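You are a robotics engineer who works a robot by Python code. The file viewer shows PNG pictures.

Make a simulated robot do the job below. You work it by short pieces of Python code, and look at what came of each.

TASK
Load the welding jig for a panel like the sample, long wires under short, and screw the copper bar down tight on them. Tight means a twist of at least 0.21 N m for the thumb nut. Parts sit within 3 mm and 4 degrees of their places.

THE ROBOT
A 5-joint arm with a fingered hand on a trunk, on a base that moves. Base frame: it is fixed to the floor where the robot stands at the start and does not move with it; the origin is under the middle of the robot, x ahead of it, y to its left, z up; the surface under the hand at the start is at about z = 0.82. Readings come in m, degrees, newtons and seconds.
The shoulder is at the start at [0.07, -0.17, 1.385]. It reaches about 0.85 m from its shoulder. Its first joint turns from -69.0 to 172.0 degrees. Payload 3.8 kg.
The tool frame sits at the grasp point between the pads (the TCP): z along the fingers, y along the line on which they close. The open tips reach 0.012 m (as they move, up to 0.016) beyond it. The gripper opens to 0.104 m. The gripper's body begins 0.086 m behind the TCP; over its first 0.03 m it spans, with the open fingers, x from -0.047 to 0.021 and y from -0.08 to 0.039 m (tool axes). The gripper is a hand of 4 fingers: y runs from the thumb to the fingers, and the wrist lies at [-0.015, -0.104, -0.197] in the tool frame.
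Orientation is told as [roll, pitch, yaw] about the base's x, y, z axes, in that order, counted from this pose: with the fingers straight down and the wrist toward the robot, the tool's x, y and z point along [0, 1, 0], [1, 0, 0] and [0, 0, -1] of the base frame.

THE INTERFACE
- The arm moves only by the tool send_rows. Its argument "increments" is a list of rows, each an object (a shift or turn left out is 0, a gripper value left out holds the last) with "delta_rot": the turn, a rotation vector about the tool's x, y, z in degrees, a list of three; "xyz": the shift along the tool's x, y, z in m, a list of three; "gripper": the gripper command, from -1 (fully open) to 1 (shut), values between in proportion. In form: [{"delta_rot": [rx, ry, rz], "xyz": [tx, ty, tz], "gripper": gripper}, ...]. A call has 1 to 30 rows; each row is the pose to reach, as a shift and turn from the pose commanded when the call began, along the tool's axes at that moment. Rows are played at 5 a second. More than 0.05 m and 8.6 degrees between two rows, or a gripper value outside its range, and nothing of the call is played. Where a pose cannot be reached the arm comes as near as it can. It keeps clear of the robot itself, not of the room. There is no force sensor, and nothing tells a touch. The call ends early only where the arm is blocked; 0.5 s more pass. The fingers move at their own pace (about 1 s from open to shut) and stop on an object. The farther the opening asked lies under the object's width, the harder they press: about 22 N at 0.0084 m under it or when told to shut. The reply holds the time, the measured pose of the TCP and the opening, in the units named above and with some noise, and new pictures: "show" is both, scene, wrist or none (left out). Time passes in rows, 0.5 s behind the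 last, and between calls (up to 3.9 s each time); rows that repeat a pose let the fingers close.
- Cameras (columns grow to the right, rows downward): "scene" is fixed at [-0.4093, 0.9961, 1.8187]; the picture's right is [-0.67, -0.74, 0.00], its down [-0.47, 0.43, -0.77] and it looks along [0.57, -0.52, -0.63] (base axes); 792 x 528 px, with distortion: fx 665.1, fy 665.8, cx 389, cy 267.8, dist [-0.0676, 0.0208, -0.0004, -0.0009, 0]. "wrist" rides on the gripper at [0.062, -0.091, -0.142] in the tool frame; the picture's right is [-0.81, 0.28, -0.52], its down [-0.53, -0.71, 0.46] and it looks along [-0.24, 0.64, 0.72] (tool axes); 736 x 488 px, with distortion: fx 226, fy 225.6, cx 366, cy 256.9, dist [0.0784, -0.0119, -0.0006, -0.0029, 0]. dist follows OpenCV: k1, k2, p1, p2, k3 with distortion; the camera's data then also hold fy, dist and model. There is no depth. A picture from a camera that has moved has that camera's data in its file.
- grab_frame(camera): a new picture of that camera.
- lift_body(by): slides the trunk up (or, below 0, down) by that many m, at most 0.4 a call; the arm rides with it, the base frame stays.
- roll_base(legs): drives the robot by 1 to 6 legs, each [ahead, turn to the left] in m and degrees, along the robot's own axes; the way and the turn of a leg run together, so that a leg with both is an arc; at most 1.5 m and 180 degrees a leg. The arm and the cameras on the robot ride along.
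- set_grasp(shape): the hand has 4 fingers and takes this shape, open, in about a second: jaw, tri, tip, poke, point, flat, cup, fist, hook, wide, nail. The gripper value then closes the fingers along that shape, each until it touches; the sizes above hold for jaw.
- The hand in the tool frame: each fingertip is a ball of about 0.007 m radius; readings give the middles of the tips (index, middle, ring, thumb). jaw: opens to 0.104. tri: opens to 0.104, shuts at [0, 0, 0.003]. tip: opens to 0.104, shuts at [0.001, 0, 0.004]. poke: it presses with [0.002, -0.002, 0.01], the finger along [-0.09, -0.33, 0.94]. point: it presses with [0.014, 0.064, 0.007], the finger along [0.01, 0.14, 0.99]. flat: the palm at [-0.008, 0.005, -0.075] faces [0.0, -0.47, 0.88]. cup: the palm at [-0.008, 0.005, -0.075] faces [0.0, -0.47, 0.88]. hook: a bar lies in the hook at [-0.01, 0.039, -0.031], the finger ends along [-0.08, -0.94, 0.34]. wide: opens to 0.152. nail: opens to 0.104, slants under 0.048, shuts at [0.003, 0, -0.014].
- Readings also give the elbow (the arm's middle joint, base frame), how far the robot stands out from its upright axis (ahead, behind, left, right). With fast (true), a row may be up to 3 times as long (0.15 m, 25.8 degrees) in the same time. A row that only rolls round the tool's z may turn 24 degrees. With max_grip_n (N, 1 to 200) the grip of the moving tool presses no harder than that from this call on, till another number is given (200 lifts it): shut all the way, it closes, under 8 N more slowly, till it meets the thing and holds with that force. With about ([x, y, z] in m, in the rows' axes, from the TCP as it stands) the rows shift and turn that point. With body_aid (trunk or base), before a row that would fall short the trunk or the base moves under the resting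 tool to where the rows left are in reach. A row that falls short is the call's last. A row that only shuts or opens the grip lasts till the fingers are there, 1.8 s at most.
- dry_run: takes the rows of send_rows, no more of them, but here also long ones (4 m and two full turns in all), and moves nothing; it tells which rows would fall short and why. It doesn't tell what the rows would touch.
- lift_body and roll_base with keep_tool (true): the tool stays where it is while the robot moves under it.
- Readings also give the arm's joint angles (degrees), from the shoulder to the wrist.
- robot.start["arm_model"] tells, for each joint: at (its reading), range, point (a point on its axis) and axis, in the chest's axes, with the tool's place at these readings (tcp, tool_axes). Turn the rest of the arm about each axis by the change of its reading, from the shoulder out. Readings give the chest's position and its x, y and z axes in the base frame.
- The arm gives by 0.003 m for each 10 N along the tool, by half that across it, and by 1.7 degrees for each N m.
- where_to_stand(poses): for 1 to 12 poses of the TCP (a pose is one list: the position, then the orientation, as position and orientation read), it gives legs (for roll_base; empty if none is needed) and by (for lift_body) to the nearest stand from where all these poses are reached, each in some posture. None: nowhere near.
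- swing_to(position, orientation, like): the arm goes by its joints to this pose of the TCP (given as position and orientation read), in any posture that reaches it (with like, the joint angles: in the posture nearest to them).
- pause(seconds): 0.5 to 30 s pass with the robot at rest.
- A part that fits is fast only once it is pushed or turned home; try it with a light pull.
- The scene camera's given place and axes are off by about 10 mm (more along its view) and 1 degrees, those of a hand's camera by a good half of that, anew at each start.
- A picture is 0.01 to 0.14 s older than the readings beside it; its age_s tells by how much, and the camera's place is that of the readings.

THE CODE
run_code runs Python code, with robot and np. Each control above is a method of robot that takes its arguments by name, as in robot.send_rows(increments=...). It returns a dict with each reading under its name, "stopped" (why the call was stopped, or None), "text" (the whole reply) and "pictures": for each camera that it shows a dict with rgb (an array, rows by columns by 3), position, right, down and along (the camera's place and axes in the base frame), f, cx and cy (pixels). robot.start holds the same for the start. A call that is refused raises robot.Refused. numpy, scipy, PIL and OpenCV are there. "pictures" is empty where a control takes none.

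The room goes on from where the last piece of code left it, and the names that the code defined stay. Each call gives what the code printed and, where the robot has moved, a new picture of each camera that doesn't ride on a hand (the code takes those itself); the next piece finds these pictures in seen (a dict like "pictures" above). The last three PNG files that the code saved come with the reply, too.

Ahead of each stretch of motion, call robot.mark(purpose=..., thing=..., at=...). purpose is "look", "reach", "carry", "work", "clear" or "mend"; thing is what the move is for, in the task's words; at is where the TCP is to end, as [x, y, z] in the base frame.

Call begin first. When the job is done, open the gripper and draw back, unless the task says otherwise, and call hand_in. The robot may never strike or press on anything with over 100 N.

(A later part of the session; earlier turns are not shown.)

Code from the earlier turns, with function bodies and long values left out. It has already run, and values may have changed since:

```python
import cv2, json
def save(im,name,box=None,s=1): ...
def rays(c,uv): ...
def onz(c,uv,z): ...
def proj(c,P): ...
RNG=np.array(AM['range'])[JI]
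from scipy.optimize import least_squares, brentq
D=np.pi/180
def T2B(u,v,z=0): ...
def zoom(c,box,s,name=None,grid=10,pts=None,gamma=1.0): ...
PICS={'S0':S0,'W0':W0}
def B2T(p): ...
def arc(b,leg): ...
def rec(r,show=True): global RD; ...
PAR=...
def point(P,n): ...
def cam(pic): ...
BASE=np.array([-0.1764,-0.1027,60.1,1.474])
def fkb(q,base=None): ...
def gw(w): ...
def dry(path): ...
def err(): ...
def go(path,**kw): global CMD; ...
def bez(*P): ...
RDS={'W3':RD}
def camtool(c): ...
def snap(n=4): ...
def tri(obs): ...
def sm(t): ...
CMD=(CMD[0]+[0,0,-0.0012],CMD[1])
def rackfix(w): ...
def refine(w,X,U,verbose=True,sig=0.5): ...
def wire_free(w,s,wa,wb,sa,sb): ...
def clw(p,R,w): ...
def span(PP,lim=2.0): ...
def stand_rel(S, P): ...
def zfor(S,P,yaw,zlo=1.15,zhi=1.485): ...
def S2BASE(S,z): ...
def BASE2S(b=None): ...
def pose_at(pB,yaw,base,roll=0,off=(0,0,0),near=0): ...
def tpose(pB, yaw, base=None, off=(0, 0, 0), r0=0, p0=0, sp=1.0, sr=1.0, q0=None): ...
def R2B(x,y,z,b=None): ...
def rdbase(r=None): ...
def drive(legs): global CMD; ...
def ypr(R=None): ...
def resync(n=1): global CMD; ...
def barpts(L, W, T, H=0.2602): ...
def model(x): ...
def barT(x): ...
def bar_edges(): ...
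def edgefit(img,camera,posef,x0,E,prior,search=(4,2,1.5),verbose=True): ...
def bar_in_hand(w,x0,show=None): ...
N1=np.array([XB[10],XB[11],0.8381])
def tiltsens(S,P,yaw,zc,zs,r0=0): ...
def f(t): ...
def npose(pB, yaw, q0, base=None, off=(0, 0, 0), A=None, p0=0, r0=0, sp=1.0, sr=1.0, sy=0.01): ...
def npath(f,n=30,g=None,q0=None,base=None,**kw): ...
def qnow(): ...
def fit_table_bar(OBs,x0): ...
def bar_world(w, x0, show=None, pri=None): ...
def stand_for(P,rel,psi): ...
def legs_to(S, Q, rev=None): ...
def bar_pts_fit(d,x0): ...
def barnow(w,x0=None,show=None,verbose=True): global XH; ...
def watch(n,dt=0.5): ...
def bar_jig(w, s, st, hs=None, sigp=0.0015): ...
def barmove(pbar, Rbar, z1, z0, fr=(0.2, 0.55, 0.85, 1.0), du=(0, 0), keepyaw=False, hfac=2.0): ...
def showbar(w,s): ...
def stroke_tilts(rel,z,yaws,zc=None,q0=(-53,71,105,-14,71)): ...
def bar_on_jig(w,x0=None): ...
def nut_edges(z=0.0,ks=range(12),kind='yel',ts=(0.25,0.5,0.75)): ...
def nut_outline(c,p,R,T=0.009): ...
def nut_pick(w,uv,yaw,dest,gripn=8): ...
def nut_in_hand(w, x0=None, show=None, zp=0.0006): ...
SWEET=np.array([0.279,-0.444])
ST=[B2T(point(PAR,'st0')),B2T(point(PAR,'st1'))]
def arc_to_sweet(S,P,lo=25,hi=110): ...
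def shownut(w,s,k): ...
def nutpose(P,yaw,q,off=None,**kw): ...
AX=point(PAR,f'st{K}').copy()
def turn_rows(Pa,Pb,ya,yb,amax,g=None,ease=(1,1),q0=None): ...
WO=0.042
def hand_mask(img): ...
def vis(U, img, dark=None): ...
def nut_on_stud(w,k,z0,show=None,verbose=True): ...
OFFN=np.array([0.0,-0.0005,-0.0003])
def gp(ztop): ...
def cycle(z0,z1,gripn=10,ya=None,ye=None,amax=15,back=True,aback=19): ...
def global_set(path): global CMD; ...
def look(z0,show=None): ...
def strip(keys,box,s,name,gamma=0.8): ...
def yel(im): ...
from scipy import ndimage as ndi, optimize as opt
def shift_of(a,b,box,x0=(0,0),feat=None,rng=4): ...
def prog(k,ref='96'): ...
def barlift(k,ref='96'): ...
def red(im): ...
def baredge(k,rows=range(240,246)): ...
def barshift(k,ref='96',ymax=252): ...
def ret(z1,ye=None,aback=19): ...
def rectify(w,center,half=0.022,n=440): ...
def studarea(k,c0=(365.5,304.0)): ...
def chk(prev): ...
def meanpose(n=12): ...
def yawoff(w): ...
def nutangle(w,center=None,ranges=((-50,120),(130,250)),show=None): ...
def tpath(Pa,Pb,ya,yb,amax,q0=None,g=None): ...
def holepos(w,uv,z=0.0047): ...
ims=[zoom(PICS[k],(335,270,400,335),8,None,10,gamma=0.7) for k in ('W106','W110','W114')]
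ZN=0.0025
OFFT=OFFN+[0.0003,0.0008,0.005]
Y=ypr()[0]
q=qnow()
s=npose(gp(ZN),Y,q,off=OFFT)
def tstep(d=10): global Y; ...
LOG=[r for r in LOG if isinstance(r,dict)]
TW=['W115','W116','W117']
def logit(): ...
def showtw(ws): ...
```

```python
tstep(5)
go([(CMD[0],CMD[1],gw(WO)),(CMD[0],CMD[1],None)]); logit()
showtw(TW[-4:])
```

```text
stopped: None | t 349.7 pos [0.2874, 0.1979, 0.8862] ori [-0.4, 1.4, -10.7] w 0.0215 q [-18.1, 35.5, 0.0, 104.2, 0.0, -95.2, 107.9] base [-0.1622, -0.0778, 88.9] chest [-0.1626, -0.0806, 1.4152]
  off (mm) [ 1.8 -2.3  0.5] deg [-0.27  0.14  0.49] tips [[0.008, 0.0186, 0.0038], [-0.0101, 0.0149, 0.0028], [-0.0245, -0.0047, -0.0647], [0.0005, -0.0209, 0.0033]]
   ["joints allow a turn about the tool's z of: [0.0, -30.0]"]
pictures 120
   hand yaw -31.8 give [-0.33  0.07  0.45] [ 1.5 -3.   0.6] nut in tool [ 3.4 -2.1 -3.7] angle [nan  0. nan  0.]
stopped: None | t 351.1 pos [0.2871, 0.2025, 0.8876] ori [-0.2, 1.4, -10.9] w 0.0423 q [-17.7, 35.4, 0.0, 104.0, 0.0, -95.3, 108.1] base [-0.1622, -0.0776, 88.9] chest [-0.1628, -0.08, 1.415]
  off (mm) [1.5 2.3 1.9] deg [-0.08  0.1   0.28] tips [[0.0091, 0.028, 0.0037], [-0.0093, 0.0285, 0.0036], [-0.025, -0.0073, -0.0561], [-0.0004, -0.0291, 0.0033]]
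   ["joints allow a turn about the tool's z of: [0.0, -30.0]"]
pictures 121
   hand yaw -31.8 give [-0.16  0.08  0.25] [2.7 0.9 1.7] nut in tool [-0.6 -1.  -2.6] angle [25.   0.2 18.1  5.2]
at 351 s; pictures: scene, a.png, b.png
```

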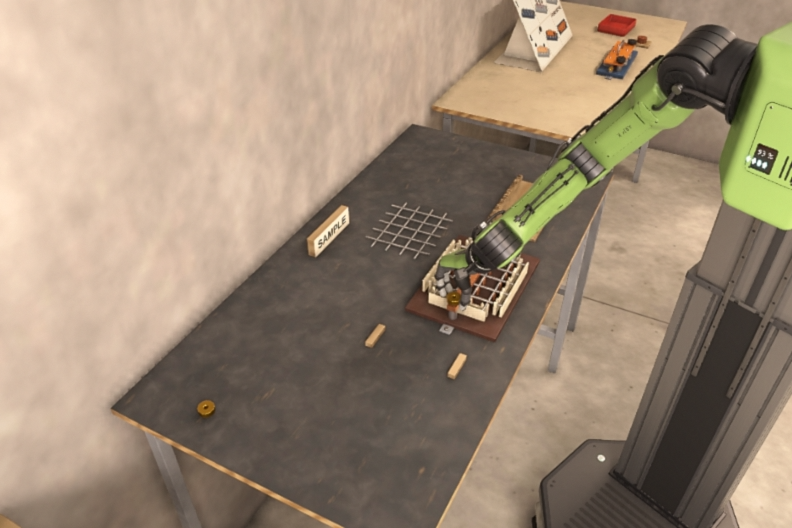

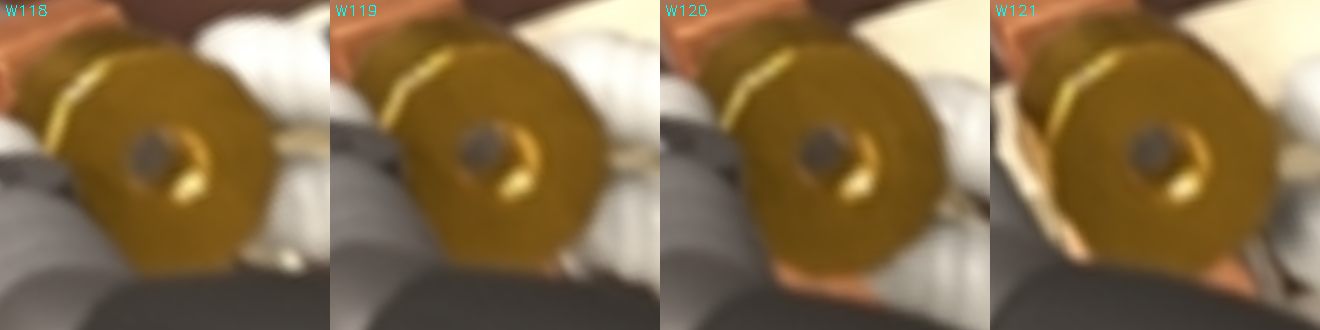

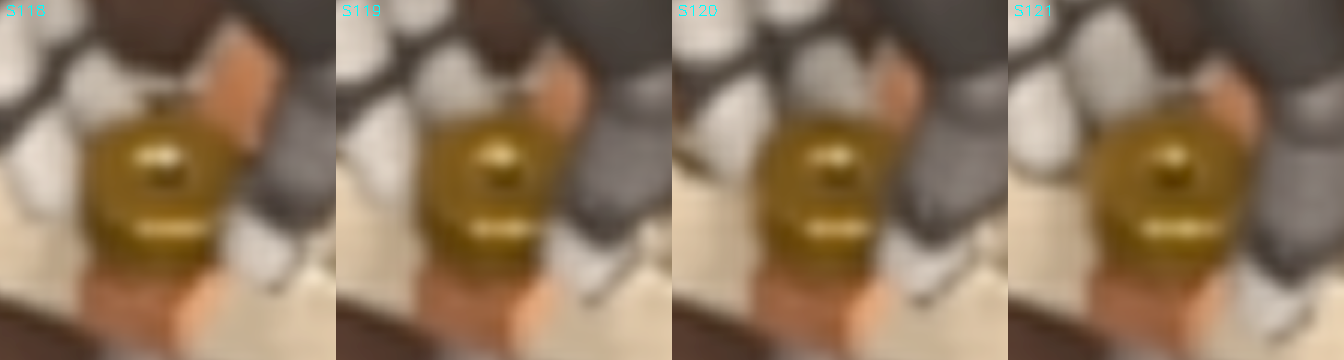

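```python
def polar(w,center=None,rs=np.arange(11,20,0.1),As=np.arange(-180,270,0.5)):
    center=AX+[0,0,0.0047] if center is None else center
    im=rectify(w,center,n=440).astype(float); return im
def fit12(w,c0,ranges,center=None,kind='lum'):
    im=rectify(w,AX+[0,0,0.0047] if center is None else center,n=440).astype(float); L=im[...,1]; Y=(im[...,1]-im[...,2])/(im.sum(2)+1)
    A=[];Rr=[]
    for a in np.arange(*ranges,1.0):
        rr=np.arange(130,180,0.5); xs=c0[0]+rr*np.cos(a*D); ys=c0[1]-rr*np.sin(a*D)
        v=ndi.gaussian_filter1d(ndi.map_coordinates(L,[ys,xs],order=1),3); v=v-np.median(v); i=v.argmax(); ww=np.clip(v-0.5*v.max(),0,None)*(np.abs(rr-rr[i])<12)
        A.append(a); Rr.append((ww*rr).sum()/ww.sum())
    A,Rr=np.array(A),np.array(Rr); P=np.c_[Rr*np.cos(A*D),Rr*np.sin(A*D)]
    best=None
    for ph in range(0,30,5):
        def res(x):
            Q=P-x[:2]; a=np.arctan2(Q[:,1],Q[:,0])/D; return np.r_[np.hypot(*Q.T)*np.cos(((a-x[2])%30-15)*D)-x[3],x[:2]*0.3,(x[3]-150)*0.3]
        r=opt.least_squares(res,[0,0,ph,150],loss='soft_l1')
        if best is None or r.cost<best.cost: best=r
    return np.round([best.x[2]%30,*best.x[:2],best.x[3],np.abs(best.fun).mean()],1)
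ws=['W110','W112','W118','W119','W120','W121']
ims=[rectify(j,AX+[0,0,0.0047],n=440) for j in ws]
ims=[(255*(im/255.)**0.7).astype(np.uint8) for im in ims]
save(np.vstack([np.hstack(ims[:3]),np.hstack(ims[3:])]),'a.png')
for k in (109,110,112,114,115,116,117,118,119,120,121):
    im=PICS[f'S{k}']['rgb'].astype(float); g=im[301,448:461,1]-0.5*(im[299,448:461,1]+im[303,448:461,1]); print(k,(g/g.max()*100).round(0).astype(int))
```

```text
109 [-63 -33   3  59  99  92 100 100  92  59  13 -11 -18]
110 [ -4 -12  -5  29  79  77  87 100  77  63  39  13  -6]
112 [-18 -23 -12  32  88  91  91 100  89  72  30  10  -1]
114 [-25 -20   5  57  86  69  87 100  89  67  22 -19 -23]
115 [-10 -12   7  54  84  51  82 100  89  64  25 -18 -27]
116 [-17  -7  11  57  87  65  98 100  81  58  27  -8  -7]
117 [-19  -8   4  50 100  96  99  92  76  52  18   5  20]
118 [-18 -11  -5  26  75  82  91 100  92  64  23  16  35]
119 [-15 -10  -2  28  78  74  86 100  66  31  21   5 -36]
120 [-16  -9  -1  32  84  82  88 100  68   6  -5 -21 -54]
121 [-12  -9  -3  31  80  77  84 100  75  57  22  -9 -11]
at 351 s; pictures: a.png
```

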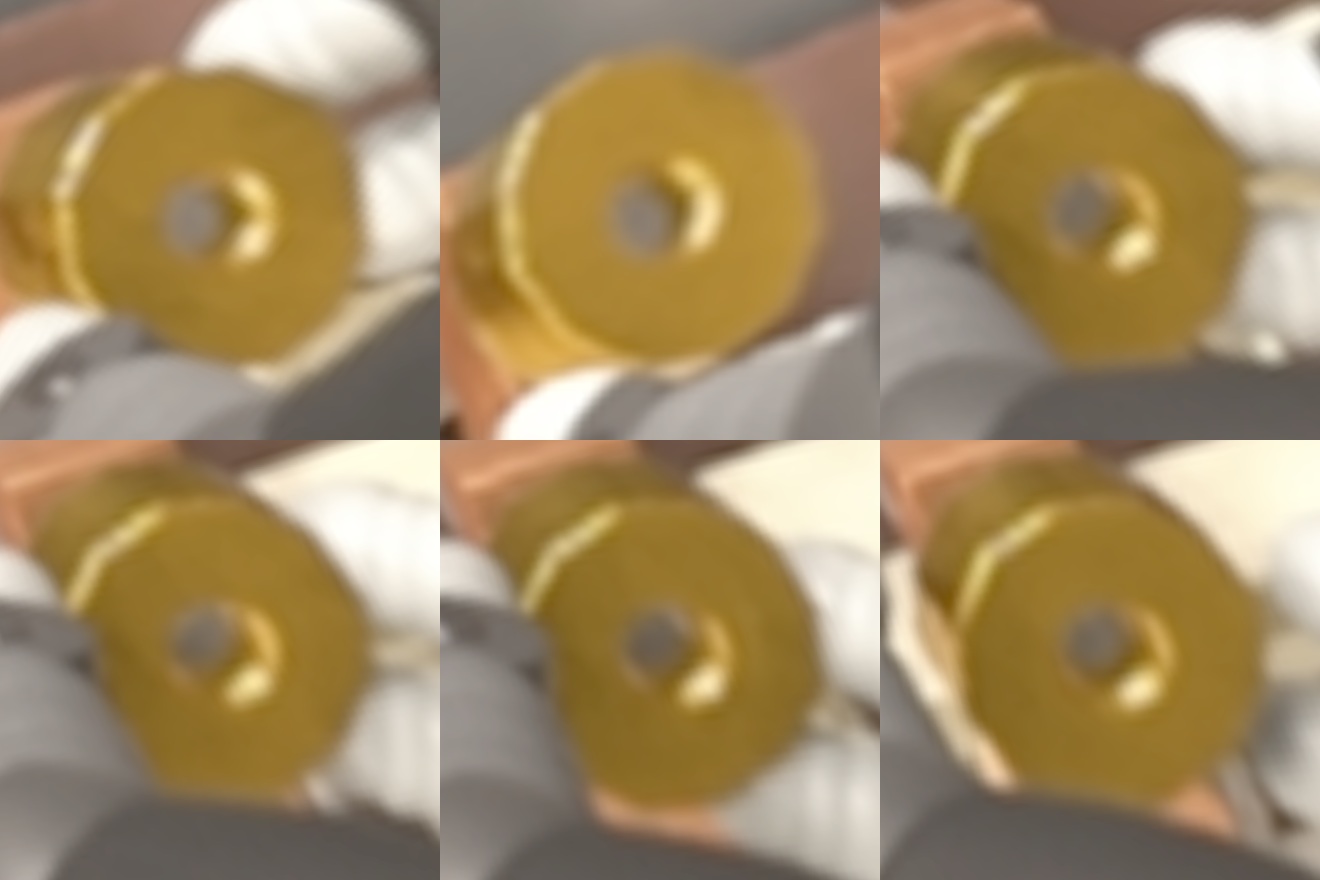

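```python
print(BASE,BASE2S(),N1,ST,SWEET)
```

```text
[-0.1622 -0.0802 88.8202  1.41  ] [-0.1801 -0.0179 68.2202] [0.6485 0.5276 0.8381] [array([ 0.3378, -0.1723,  0.8853]), array([0.3394, 0.0879, 0.8853])] [ 0.279 -0.444]
at 351 s; pictures: none, as the robot has not moved
```

```python
S0=BASE2S(); PN=T2B(*N1); LEG=np.array([0.19,0.555])
def upright(P,base,yaws,q0=(-30,60,70,-30,80)):
    # best upright pose over yaw (table frame)
    def f(q):
        p,R=fkb(q,base); return np.r_[(p-P)/1e-4,R[0,2]/D,R[1,2]/D]
    out=[]
    for qi in ((-30,60,70,-30,80),(0,40,60,-60,100),(-50,90,80,-10,80),(20,20,60,-80,60)):
        o=least_squares(f,qi,bounds=(RNG[:,0]+1,RNG[:,1]-1),max_nfev=200)
        if o.cost<0.3:
            p,R=fkb(o.x,base); out.append((round(ypr(R)[0],1),o.x.round(0)))
    u=[]
    for a in out:
        if all(abs(a[0]-b[0])>2 for b in u): u.append(a)
    return u
for L,a in [(0.2,0),(0.25,0),(0.3,0),(0.3,10),(0.35,15),(0.3,-10),(0.38,25)]:
    S=arc(S0,(L,a))
    for zc in (1.41,1.33):
        print(L,a,S.round(3),zc,'leg %.3f'%np.linalg.norm(S[:2]-LEG),stand_rel(S,N1).round(3),stand_rel(S,LEG).round(2),upright(PN,S2BASE(S,zc),None))
```

```text
0.2 0 [-0.106  0.168 68.22 ] 1.41 leg 0.487 [ 0.614 -0.567] [ 0.47 -0.13] []
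0.2 0 [-0.106  0.168 68.22 ] 1.33 leg 0.487 [ 0.614 -0.567] [ 0.47 -0.13] []
0.25 0 [-0.087  0.214 68.22 ] 1.41 leg 0.439 [ 0.564 -0.567] [ 0.42 -0.13] []
0.25 0 [-0.087  0.214 68.22 ] 1.33 leg 0.439 [ 0.564 -0.567] [ 0.42 -0.13] [(np.float64(7.2), array([ 35.,  33.,  38., -51.,  47.]))]
0.3 0 [-0.069  0.261 68.22 ] 1.41 leg 0.392 [ 0.514 -0.567] [ 0.37 -0.13] [(np.float64(8.8), array([ 30.,  32.,  28., -36.,  49.]))]
0.3 0 [-0.069  0.261 68.22 ] 1.33 leg 0.392 [ 0.514 -0.567] [ 0.37 -0.13] [(np.float64(-3.4), array([ 24.,  35.,  55., -64.,  62.]))]
0.3 10 [-0.094  0.269 78.22 ] 1.41 leg 0.403 [ 0.405 -0.674] [ 0.34 -0.22] []
0.3 10 [-0.094  0.269 78.22 ] 1.33 leg 0.403 [ 0.405 -0.674] [ 0.34 -0.22] [(np.float64(-31.0), array([ 29.,  43.,  36., -70.,  86.]))]
0.35 15 [-0.094  0.32  83.22 ] 1.41 leg 0.368 [ 0.293 -0.713] [ 0.27 -0.25] [(np.float64(-23.3), array([ 31.,  44.,   3., -36.,  82.]))]
0.35 15 [-0.094  0.32  83.22 ] 1.33 leg 0.368 [ 0.293 -0.713] [ 0.27 -0.25] [(np.float64(-57.8), array([ 38.,  48.,  10., -69., 103.]))]
0.3 -10 [-0.045  0.25  58.22 ] 1.41 leg 0.385 [ 0.602 -0.443] [ 0.38 -0.04] [(np.float64(20.7), array([ 36.,  22.,  28., -33.,  30.]))]
0.3 -10 [-0.045  0.25  58.22 ] 1.33 leg 0.385 [ 0.602 -0.443] [ 0.38 -0.04] [(np.float64(14.9), array([ 28.,  24.,  58., -57.,  37.]))]
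0.38 25 [-0.119  0.354 93.22 ] 1.41 leg 0.369 [ 0.13  -0.776] [ 0.18 -0.32] []
0.38 25 [-0.119  0.354 93.22 ] 1.33 leg 0.369 [ 0.13  -0.776] [ 0.18 -0.32] []
at 351 s; pictures: none, as the robot has not moved
```

```python
so=np.array([r['stands out'] for r in RDS.values() if 'stands out' in r]); print(so.min(0)); print(robot.start.get('stands out'))
c=cam('S121')
def ring(S,z,pts): b=S2BASE(S,0); return np.array([R2B(x,y,z,b) for x,y in pts])
sq=[(x,y) for x in np.linspace(-0.3,0.3,7) for y in (-0.3,0.3)]+[(x,y) for y in np.linspace(-0.3,0.3,7) for x in (-0.3,0.3)]
pts=np.vstack([proj(c,ring(S0,0.2,sq)),proj(c,[T2B(0.19,0.555,z) for z in (0,0.2,0.4,0.6,0.8)])])
zoom(PICS['S121'],(380,250,792,528),3,'a.png',50,pts)
for k in list(PICS)[:3]: print(k)
```

```text
[0.272 0.272 0.309 0.357]
[0.549, 0.272, 0.309, 0.534]
S0
W0
W1
at 351 s; pictures: a.png
```

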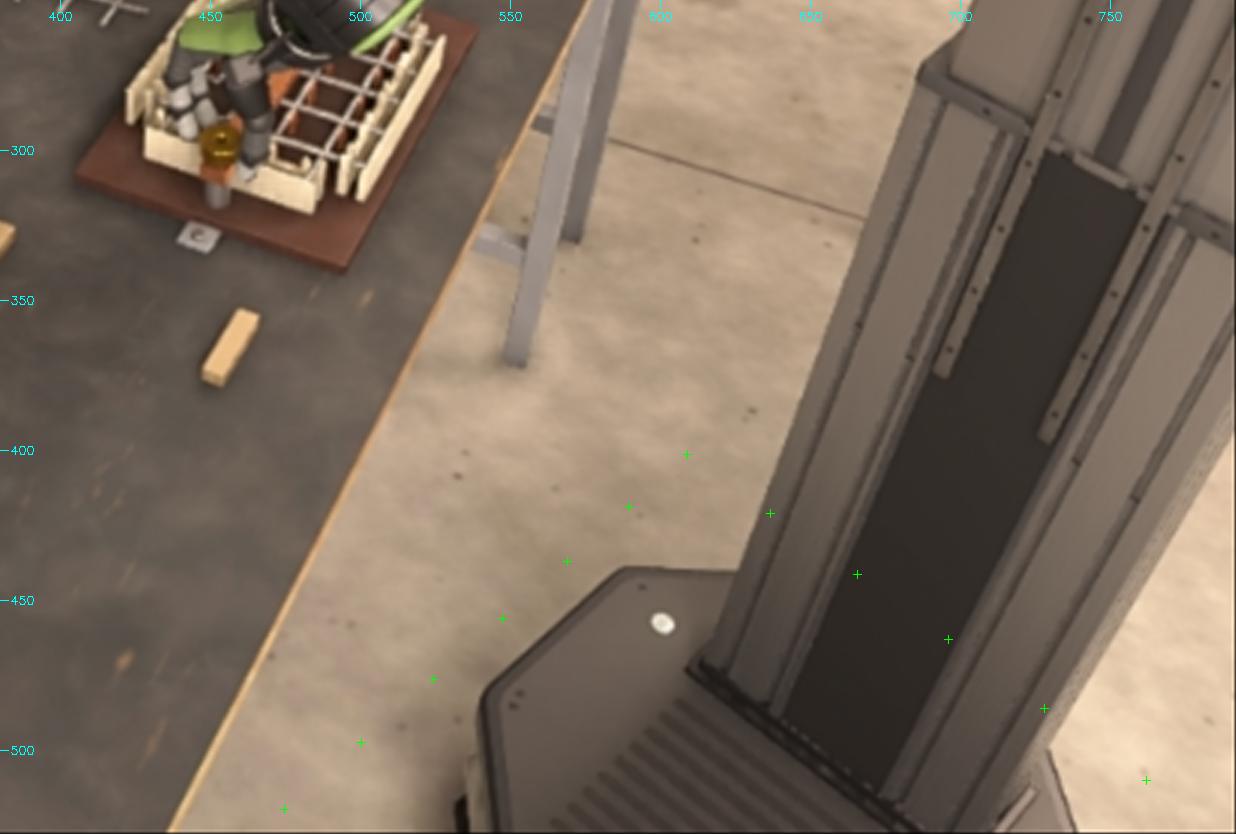

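```python
LEG1=(0.295,-3.0); S1=arc(S0,LEG1); rel=stand_rel(S1,N1); B1=S2BASE(S1,BASE[3]); print(S1,rel,stand_rel(S1,LEG))
for z in (0.8366,0.857,0.872): print(z,upright(np.r_[PN[:2],z],B1,None))
for dS in ([0.01,0.01,0],[-0.01,-0.01,0],[-0.01,-0.01,1]): print(dS,upright(np.r_[PN[:2],0.8366],S2BASE(S1+dS,BASE[3]),None))
yN=upright(np.r_[PN[:2],0.8366],B1,None)[0][0]; yH=yN-(S1[2]-S0[2])
P0=CMD[0].copy(); PH=R2B(*rel,0.868); y0=ypr()[0]
cv=bez(P0+[0,0,0.022],P0+[0,0,0.05],(P0+PH)/2+[0,0,0.07],PH+[0,0,0.03],PH)
q=qnow(); path=[(s[0],s[1],None) for s in [npose(P0+[0,0,dz],y0,q) for dz in (0.006,0.022)]]
path+=npath(lambda t:dict(pB=cv(t),yaw=y0+(yH-y0)*sm(t)),n=24,g=lambda t:gw(0.047),dmax=0.04,amax=8,ease=(0,1))
print([np.round(s[2],1).tolist() for s in npath.P[::4]]); dry(path)
```

```text
[-0.0635  0.253  65.2202] [ 0.5477 -0.5313] [ 0.3804 -0.1036]
0.8366 [(np.float64(13.8), array([ 34.,  28.,  24., -32.,  41.]))]
0.857 [(np.float64(11.0), array([ 30.,  29.,  37., -42.,  45.]))]
0.872 [(np.float64(9.2), array([ 28.,  30.,  43., -47.,  47.]))]
[0.01, 0.01, 0] [(np.float64(12.1), array([ 28.,  29.,  36., -39.,  45.]))]
[-0.01, -0.01, 0] []
[-0.01, -0.01, 1] []
[[-0.2, 0.0, -31.8], [-1.1, -0.0, -28.2], [-1.1, -0.2, -19.2], [-1.0, -0.3, -7.5], [-1.4, -0.8, 4.2], [-1.7, -1.6, 13.2], [-1.4, -1.6, 16.8]]
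11 rows, max step [0.0365 6.4866] every row is in reach
at 351 s; pictures: scene
```

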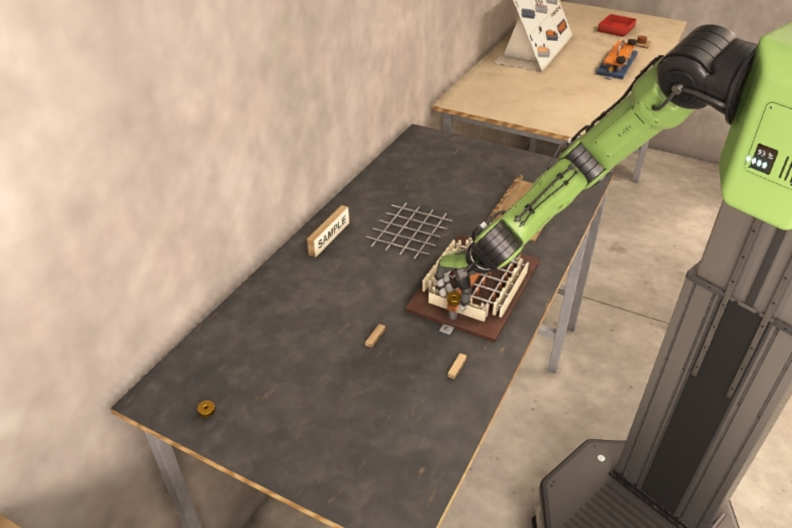

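```python
LEG1=(0.31,-3.0); S1=arc(S0,LEG1); rel=stand_rel(S1,N1); B1=S2BASE(S1,BASE[3])
yN=upright(np.r_[PN[:2],0.845],B1,None)[0][0]; yH=yN-(S1[2]-S0[2]); PH=R2B(*rel,0.866)
cv=bez(P0+[0,0,0.022],P0+[0,0,0.05],(P0+PH)/2+[0,0,0.07],PH+[0,0,0.03],PH)
q=qnow(); path=[(s[0],s[1],None) for s in [npose(P0+[0,0,dz],y0,q) for dz in (0.006,0.022)]]
path+=npath(lambda t:dict(pB=cv(t),yaw=y0+(yH-y0)*sm(t)),n=24,g=lambda t:gw(0.047),dmax=0.04,amax=8,ease=(0,1))
r=dry(path); assert 'would fall short' not in r['text']
robot.mark(purpose='reach',thing='second thumb nut',at=np.r_[PN[:2],0.866].tolist())
go(path); w0,s0=snap(8)
drive([LEG1]); w,s=snap(8); print(stand_rel(BASE2S(),N1),upright(np.r_[PN[:2],0.8366],BASE,None))
zoom(PICS[w],(300,240,430,370),7,'a.png',10,proj(cam(w),[PN]),gamma=0.8); zoom(PICS[s0],(410,215,545,345),7,'b.png',10)
```

```text
10 rows, max step [0.0397 6.8967] every row is in reach
stopped: None | t 353.7 pos [0.3817, 0.4414, 0.8684] ori [-0.8, -0.8, 34.0] w 0.0461 q [23.9, 30.6, 0.0, 46.5, 0.0, -46.9, 47.8] base [-0.1622, -0.0777, 88.9] chest [-0.1629, -0.0801, 1.415]
  off (mm) [ 1.4 -0.1  2.4] deg [-0.01  0.1   0.09] tips [[0.0095, 0.0299, 0.0046], [-0.0087, 0.0298, 0.004], [-0.025, -0.0073, -0.0561], [0.0001, -0.0303, 0.0032]]
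   ["joints allow a turn about the tool's z of: [0.0, 0.0]"]
pictures 122
stopped: None | t 355.6 pos [0.4254, 0.7213, 0.8661] ori [-1.1, -0.8, 30.8] w 0.0461 q [23.8, 30.6, 0.0, 46.5, 0.0, -46.9, 47.9] base [-0.1485, 0.2289, 85.8] chest [-0.1475, 0.2348, 1.4148]
  stand [-0.0575  0.2686 65.1279] chest z 1.4148 off (mm) [ 3.8 -1.5  0.1] deg [-0.26 -0.06 -0.02]
   ['stands out: [0.58, 0.272, 0.309, 0.597]', 'chest axes: [[0.0745, 0.9972, -0.0027], [-0.9972, 0.0745, 0.0004], [0.0006, 0.0027, 1.0]]']
pictures 123
[ 0.5319 -0.5315] [(np.float64(11.2), array([ 28.,  29.,  35., -38.,  46.]))]
at 356 s; pictures: scene, a.png, b.png
```

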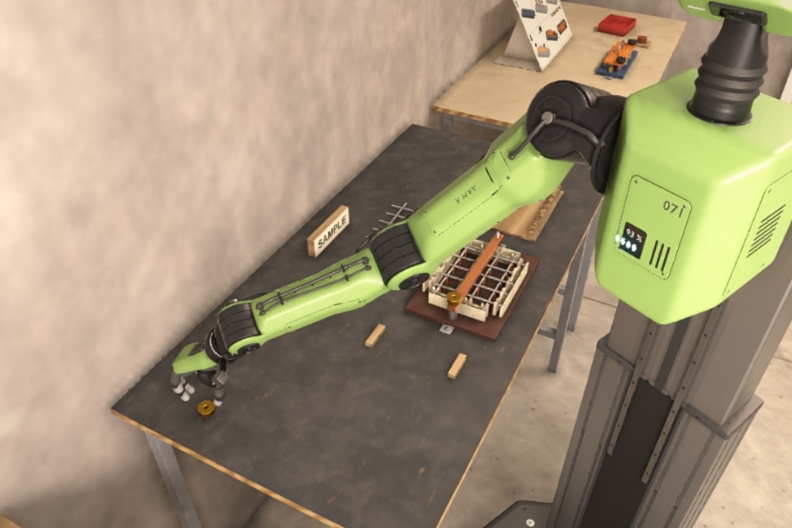

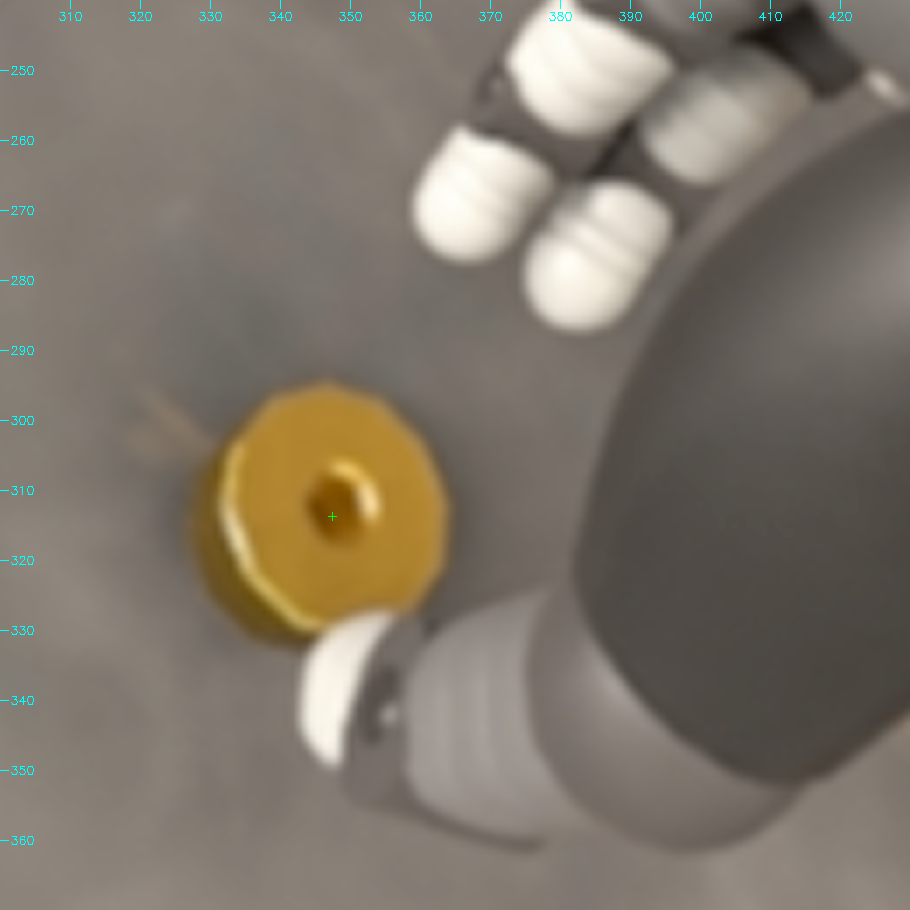

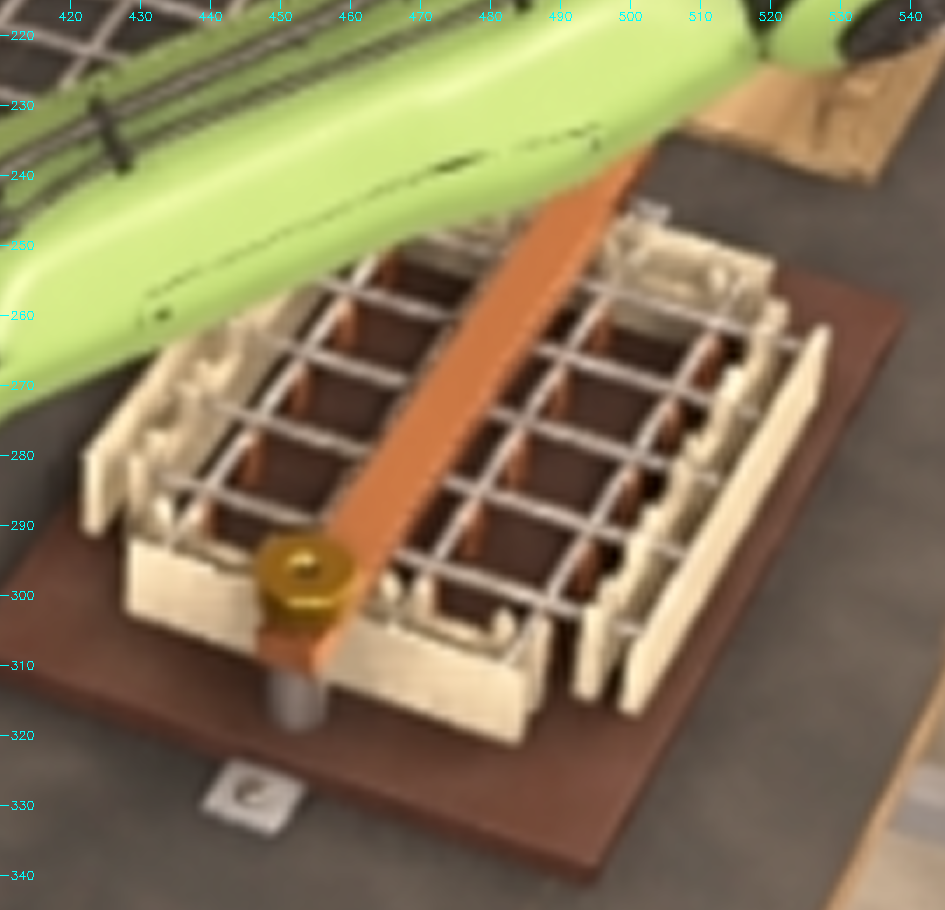

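```python
DEST=point(PAR,'st0')+[0,0,0.012]
w1,w,s=nut_pick('W123',(348.6,311.7),11.2,DEST,gripn=8)
x=nut_in_hand(w,show='a.png'); zoom(PICS[s],(170,360,250,440),10,'b.png',10)
```

```text
nut [0.6507 0.5276 0.8381] hand - cmd [ 3.7 -2.1  0.8]
[ 0.1578  0.1646 11.2002]
stopped: None | t 358.0 pos [0.4212, 0.7194, 0.8384] ori [0.1, 0.3, 31.7] w 0.025 q [28.1, 29.0, 0.0, 33.9, 0.0, -37.6, 45.8] base [-0.1485, 0.2289, 85.8] chest [-0.1482, 0.231, 1.4154]
  off (mm) [ 2.8 -3.6  2.6] deg [-0.13  0.09 -0.1 ] tips [[0.0086, 0.019, 0.0056], [-0.0094, 0.0204, 0.0037], [-0.0252, -0.0073, -0.0572], [0.0003, -0.0221, 0.0037]]
   ["joints allow a turn about the tool's z of: [0.0, 0.0]"]
pictures 124
stopped: None | t 359.5 pos [0.4205, 0.72, 0.8679] ori [-1.2, -0.8, 31.7] w 0.025 q [23.2, 30.5, 0.0, 47.8, 0.0, -47.3, 47.4] base [-0.1485, 0.2289, 85.8] chest [-0.1478, 0.2313, 1.4154]
  off (mm) [ 2.1 -3.   2.1] deg [-0.28  0.17 -0.11] tips [[0.0093, 0.0179, 0.0045], [-0.0096, 0.0195, 0.0037], [-0.0252, -0.0041, -0.0659], [0.0003, -0.0221, 0.0037]]
   ["joints allow a turn about the tool's z of: [0.0, 0.0]"]
pictures 125
nut in hand [-0.18 -1.07 -0.01] tilt [ 1.2 -2.5] turn 2.6 res 0.16
at 359 s; pictures: scene, a.png, b.png
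```

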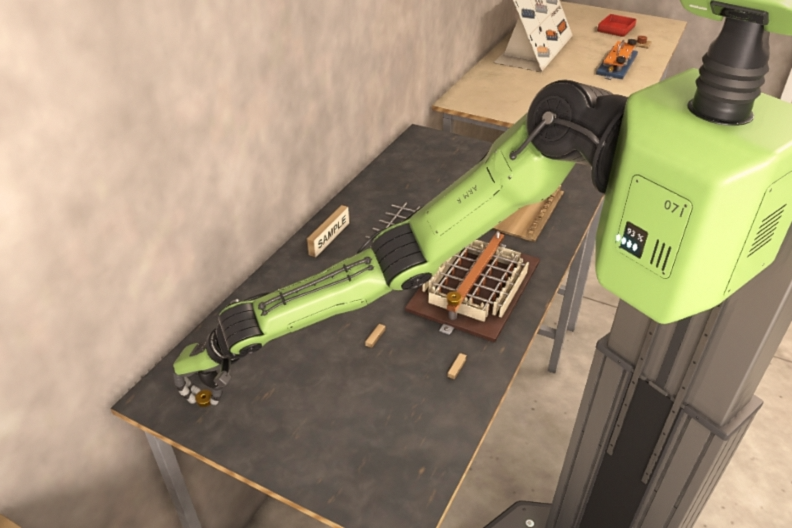

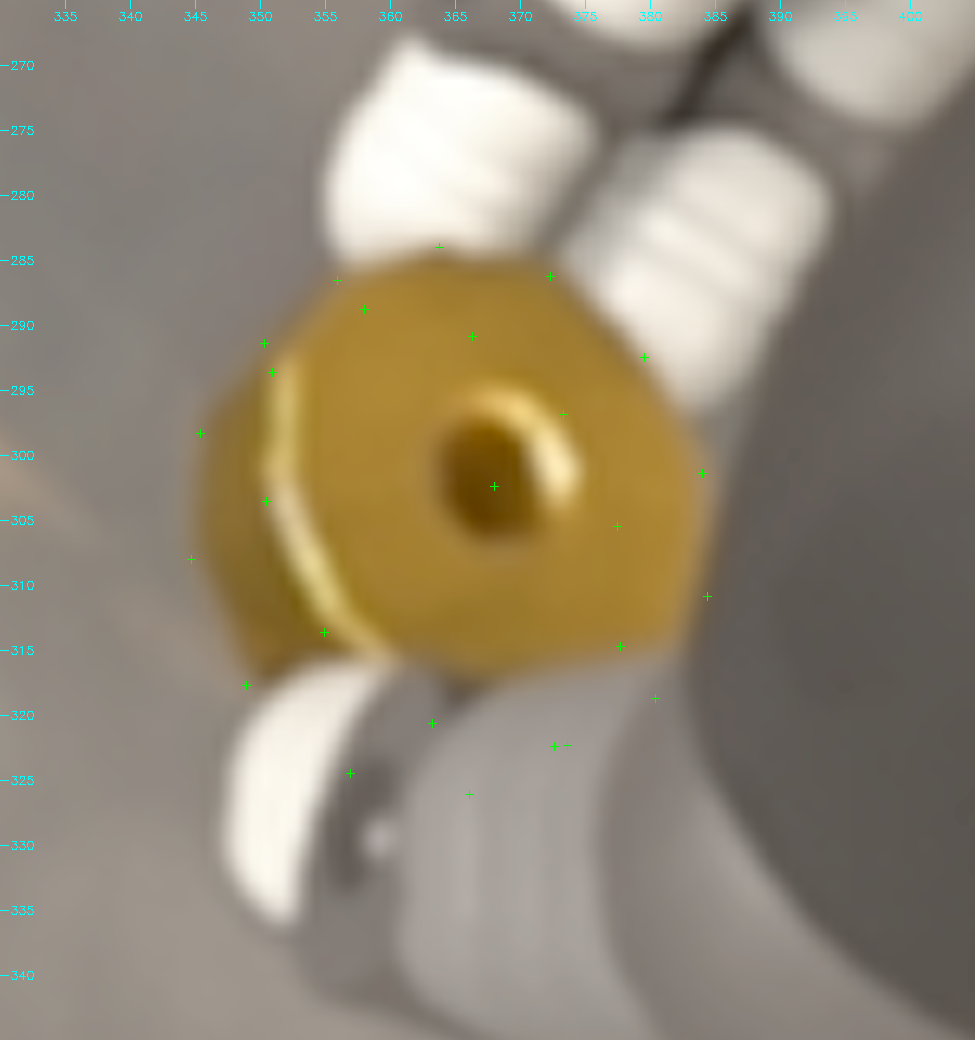

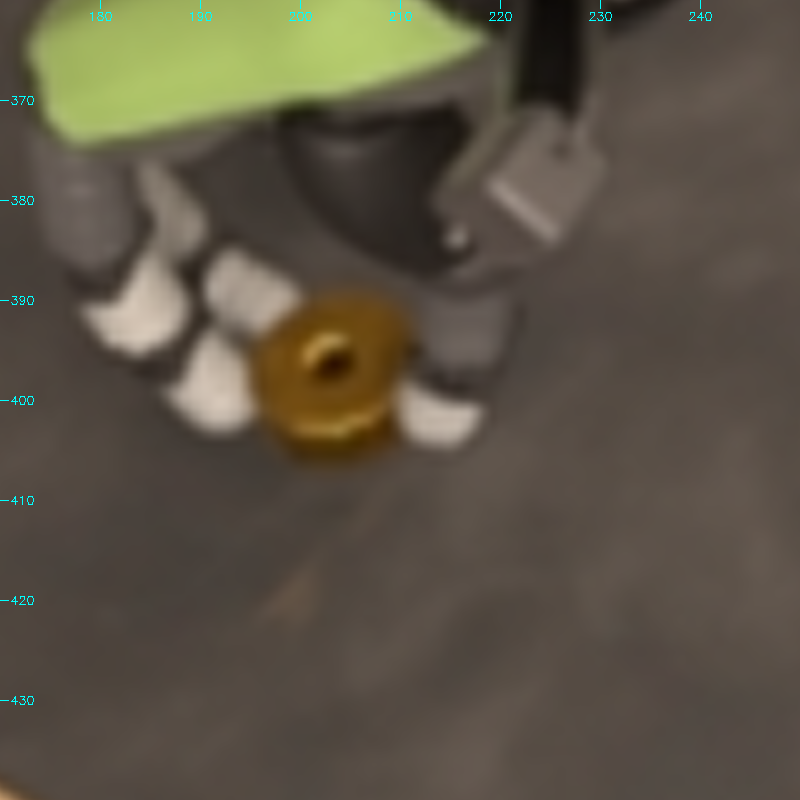

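```python
S1=BASE2S(); P0=CMD[0].copy(); y0=ypr()[0]; PH=R2B(*SWEET,0.928); yH=S1[2]-36
cv=bez(P0,P0*0.8+PH*0.2+[0,0,0.04],PH*0.8+P0*0.2+[0,0,0.012],PH)
path=npath(lambda t:dict(pB=cv(t),yaw=y0+(yH-y0)*sm(t)),n=20,dmax=0.036,amax=7,ease=(1,1))
print([np.round(s[2],1).tolist() for s in npath.P[::4]]); r=dry(path); assert 'would fall short' not in r['text']
S2=stand_for(ST[0],SWEET,41); d=S1[:2]-S2[:2]; c=np.degrees(np.arctan2(d[1],d[0])); a=2*(c-S1[2]); L=-np.linalg.norm(d)/np.sinc(a*D/2/np.pi)
# let the reverse arc carry part of the turn
def res(x):
    Q=arc(arc(S1,(x[0],x[1])),(x[2],S2[2]-S1[2]-x[1])); return np.r_[(Q[:2]-S2[:2])*1000,(x[2]+0.04)*10]
x=opt.least_squares(res,[L,a,0]).x; legs=[(x[0],x[1]),(x[2],S2[2]-S1[2]-x[1])]; print(S1,S2,legs,arc(arc(S1,legs[0]),legs[1]))
for t in np.linspace(0,1,4):
    for Q in (arc(S1,np.array(legs[0])*t),arc(arc(S1,legs[0]),np.array(legs[1])*t)): print(Q.round(3),B2T(R2B(*SWEET,0.928,S2BASE(Q,0))).round(3))
```

```text
[[-1.1, -1.1, 11.2], [-4.0, -3.0, 13.2], [-7.2, -3.7, 17.8], [-8.2, -1.7, 22.9], [-4.3, 0.7, 27.2], [0.9, -0.5, 29.1]]
10 rows, max step [0.0337 4.0534] every row is in reach
[-0.0575  0.2686 65.1279] [-0.164  -0.0203 41.    ] [(np.float64(-0.2698229706993165), np.float64(12.309385564051775)), (np.float64(-0.04), np.float64(-36.437317924654586))] [-0.164  -0.0203 41.    ]
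[-0.057  0.269 65.128] [0.463 0.335 0.928]
[-0.144  0.013 77.437] [0.35  0.189 0.928]
[-0.092  0.186 69.231] [0.422 0.289 0.928]
[-0.148  0.001 65.292] [0.372 0.069 0.928]
[-0.121  0.101 73.334] [0.384 0.24  0.928]
[-0.155 -0.011 53.146] [ 0.368 -0.054  0.928]
[-0.144  0.013 77.437] [0.35  0.189 0.928]
[-0.164 -0.02  41.   ] [ 0.338 -0.172  0.928]
at 359 s; pictures: scene
```

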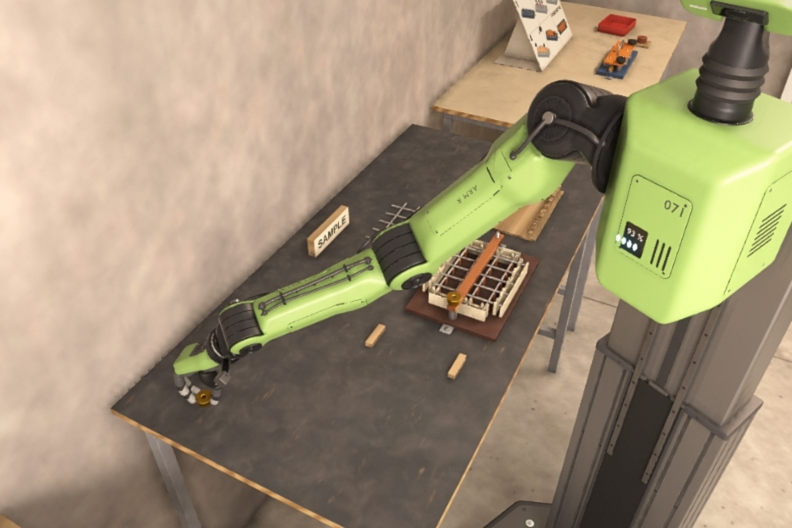

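```python
robot.mark(purpose='carry',thing='second thumb nut',at=DEST.tolist())
go(path); drive([(L,a),(0,S2[2]-S1[2]-a)]); w,s=snap(8); SP=BASE2S()
print('stud in robot frame',stand_rel(SP,ST[0])); x=nut_in_hand(w); shownut(w,s,0)
rel=stand_rel(SP,ST[0]); ys=np.arange(-4,-126,-10.); print(np.c_[ys,stroke_tilts(rel,0.892,ys)].round(1).tolist())
```

```text
stopped: None | t 361.9 pos [0.3158, 0.4746, 0.9293] ori [-0.3, 1.0, 49.8] w 0.0251 q [-51.9, 69.8, 0.0, 116.0, 0.0, -47.8, 98.6] base [-0.1485, 0.2289, 85.8] chest [-0.148, 0.2308, 1.4154]
  off (mm) [ 0.5 -1.7  1.3] deg [0.06 0.18 0.07] tips [[0.0093, 0.0179, 0.0045], [-0.0096, 0.0195, 0.0037], [-0.0252, -0.0041, -0.0659], [-0.0003, -0.0216, 0.003]]
   ["joints allow a turn about the tool's z of: [0.0, 0.0]"]
stopped: None | t 365.9 pos [0.3769, -0.0482, 0.9303] ori [-0.7, 1.0, 25.7] w 0.0236 q [-51.8, 69.7, 0.0, 116.1, 0.0, -48.3, 98.3] base [-0.1461, -0.0815, 61.7] chest [-0.147, -0.0819, 1.4155]
  stand [-0.1666 -0.0252 41.0159] chest z 1.4155 off (mm) [ 0.7 -0.4  2.3] deg [-0.23 -0.03  0.09]
   ['stands out: [0.324, 0.272, 0.309, 0.564]', 'chest axes: [[0.4754, 0.8798, 0.0002], [-0.8798, 0.4754, 0.0005], [0.0003, -0.0004, 1.0]]']
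pictures 126
stud in robot frame [ 0.2841 -0.4421]
nut in hand [-1.62 -0.17  0.04] tilt [5.8 0.2] turn 2.7 res 0.25
[[-4.0, -2.2, -0.4], [-14.0, -1.1, -0.0], [-24.0, -0.6, 0.0], [-34.0, -0.5, 0.0], [-44.0, -0.3, 0.0], [-54.0, -0.0, -0.0], [-64.0, 0.3, 0.0], [-74.0, 0.7, 0.0], [-84.0, 0.9, -0.0], [-94.0, 0.8, -0.0], [-104.0, 0.4, -0.0], [-114.0, -0.4, 0.1], [-124.0, -1.7, 0.5]]
at 366 s; pictures: scene, a.png, b.png
```

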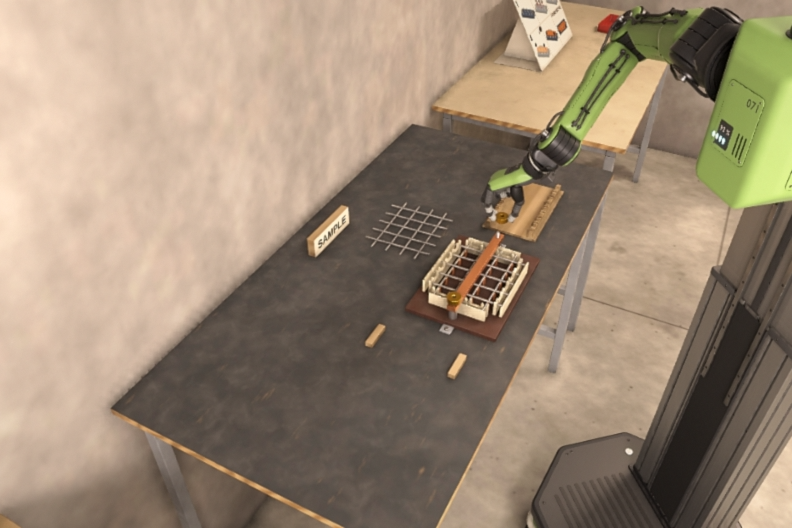

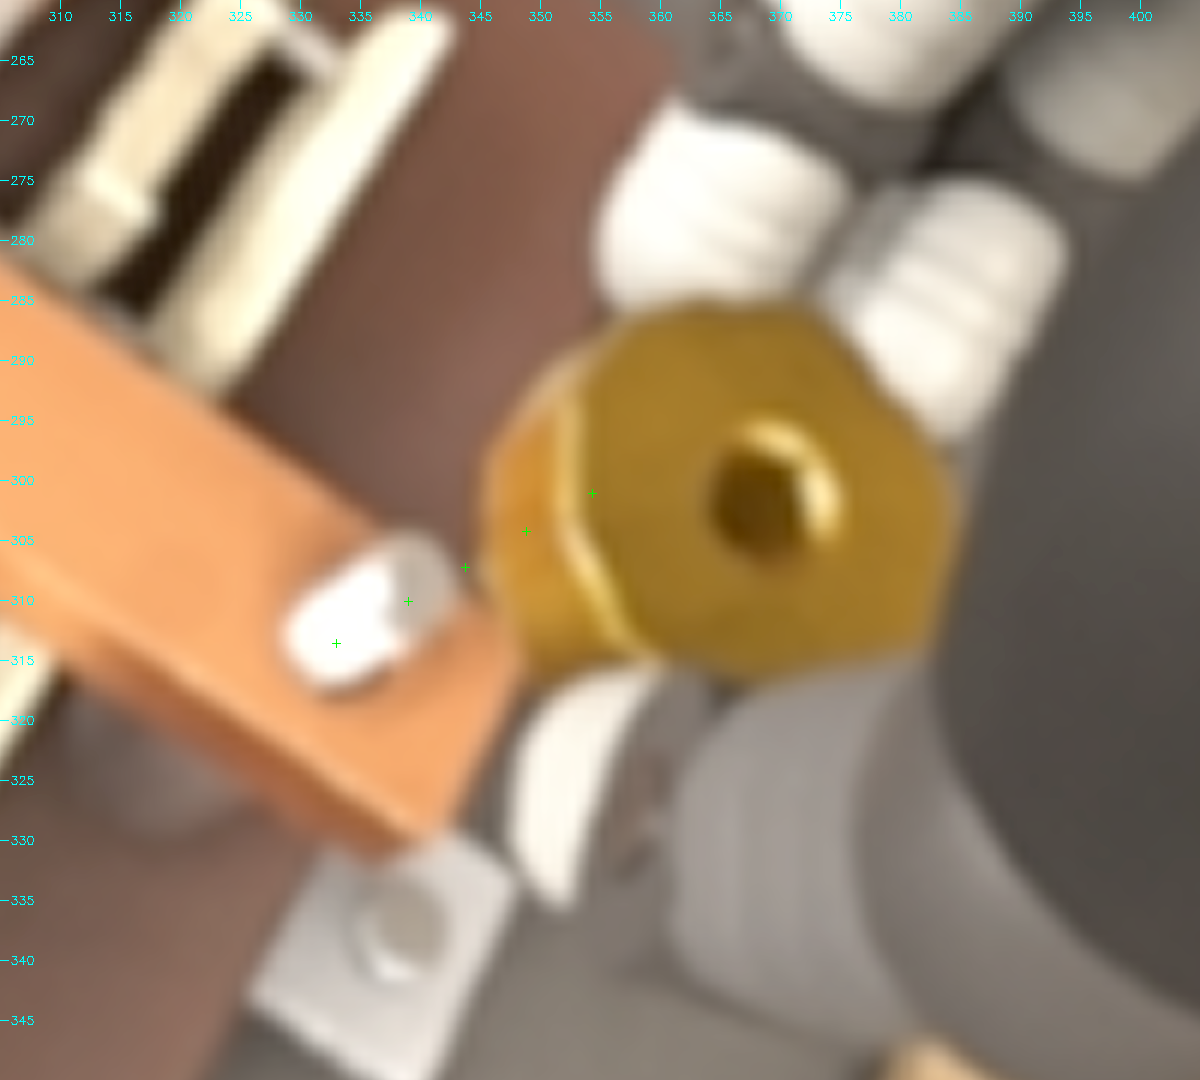

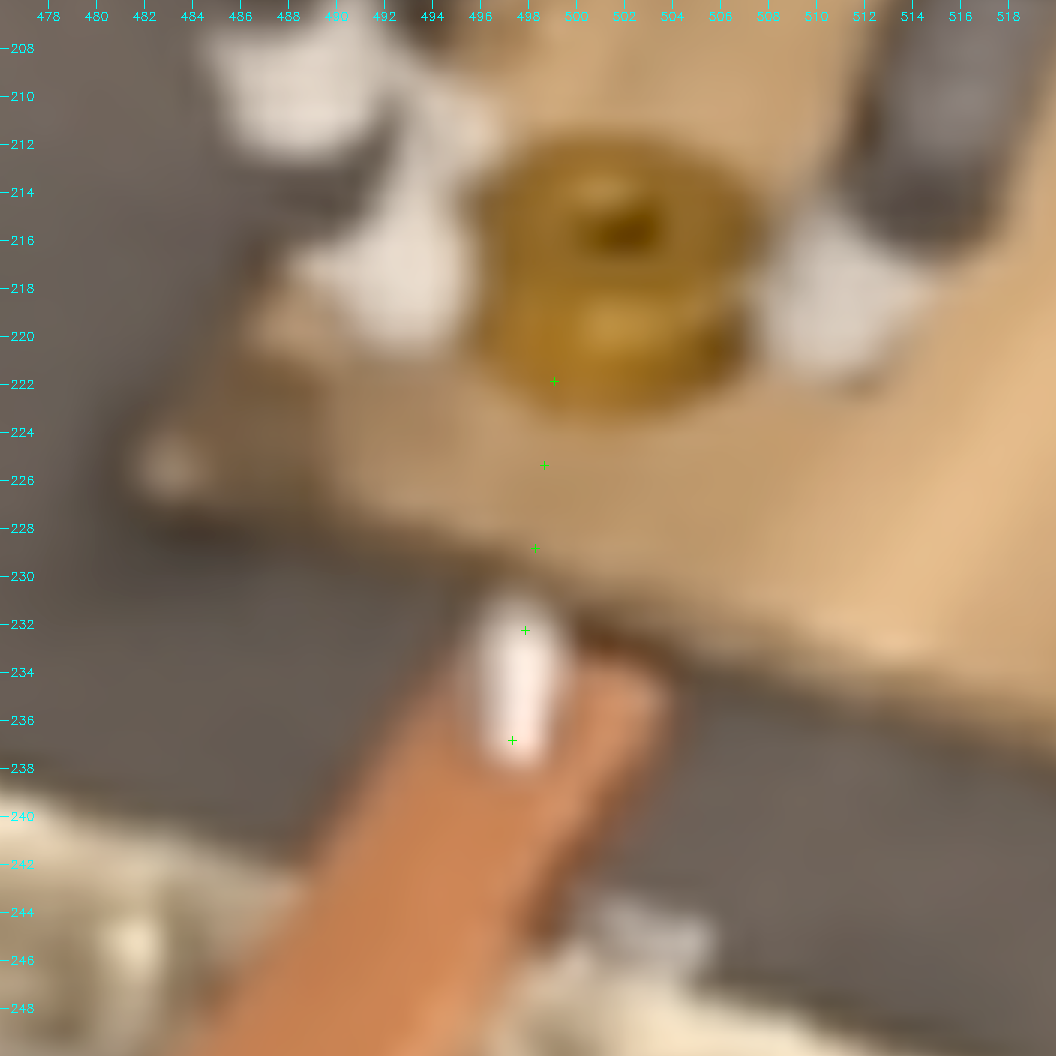

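```python
K=0; st=point(PAR,'st0'); c=cam('W126'); Pst=onz(c,[(339.8,308.4)],st[2])[0]; Pb_=onz(c,[(332.7,312.8)],st[2]-0.0135)[0]; print('stud by wrist - map',(B2T(Pst-st)*1000).round(1),(B2T(Pb_-st)*1000).round(1))
p,R=camtool(PICS['W126']); e=p-CMD[0]; print('hand-cmd',(B2T(e)*1000).round(1))
T=tri([(c,(369.4,301.7),1/0.18**2),(cam('S126'),(501.7,215.2),1/1.7**2)]); print('nut top tri, tool',(R.T@(T-p)*1000).round(1))
d=rays(c,[(369.4,301.7)])[0]; o=R.T@(c['position']-p); dt=R.T@d; NT=o+dt*(0-o[2])/dt[2]; print('nut top, tool z=0',(NT*1000).round(1))
AX=st+np.r_[((Pst+Pb_)/2-st)[:2],0]
YS=SP[2]-14; q=qnow(); P0=CMD[0]+CMD[1]@NT; G=AX+[0,0,0.018+0.005]-e; y0=ypr()[0]
path=npath(lambda t:dict(pB=P0+(G-P0)*np.array([min(1,1.5*t),min(1,1.5*t),t]),yaw=y0+(YS-y0)*t,off=NT),n=10,dmax=0.008,amax=6,ease=(1,1))
print([np.round(s[2],1).tolist() for s in npath.P[::2]]); r=dry(path); assert 'would fall short' not in r['text']
go(path); w,s=snap(10); shownut(w,s,0)
```

```text
stud by wrist - map [1.9 0.1 0. ] [  0.5   0.7 -13.5]
hand-cmd [ 1.3 -1.1  2.3]
nut top tri, tool [-0.5 -0.7 -1.2]
nut top, tool z=0 [-1.1  0.1  0. ]
[[0.9, -0.5, 5.0], [1.2, -0.6, 9.4], [1.4, -0.5, 13.8], [1.2, -0.4, 18.2], [1.0, -0.2, 22.6], [0.6, -0.1, 27.0]]
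6 rows, max step [0.0058 5.1272] every row is in reach
stopped: None | t 367.6 pos [0.3748, -0.0416, 0.9092] ori [-0.6, 0.7, 47.6] w 0.0236 q [-51.0, 67.4, 0.0, 107.8, 0.0, -27.1, 78.1] base [-0.1461, -0.0815, 61.7] chest [-0.147, -0.0815, 1.4155]
  off (mm) [-0.7 -1.2  3.2] deg [-0.41 -0.32 -0.01] tips [[0.0093, 0.0179, 0.0045], [-0.0096, 0.0195, 0.0037], [-0.0252, -0.0041, -0.0659], [-0.0003, -0.0216, 0.003]]
   ["joints allow a turn about the tool's z of: [10.0, -10.0]"]
pictures 127
at 368 s; pictures: scene, a.png, b.png
```

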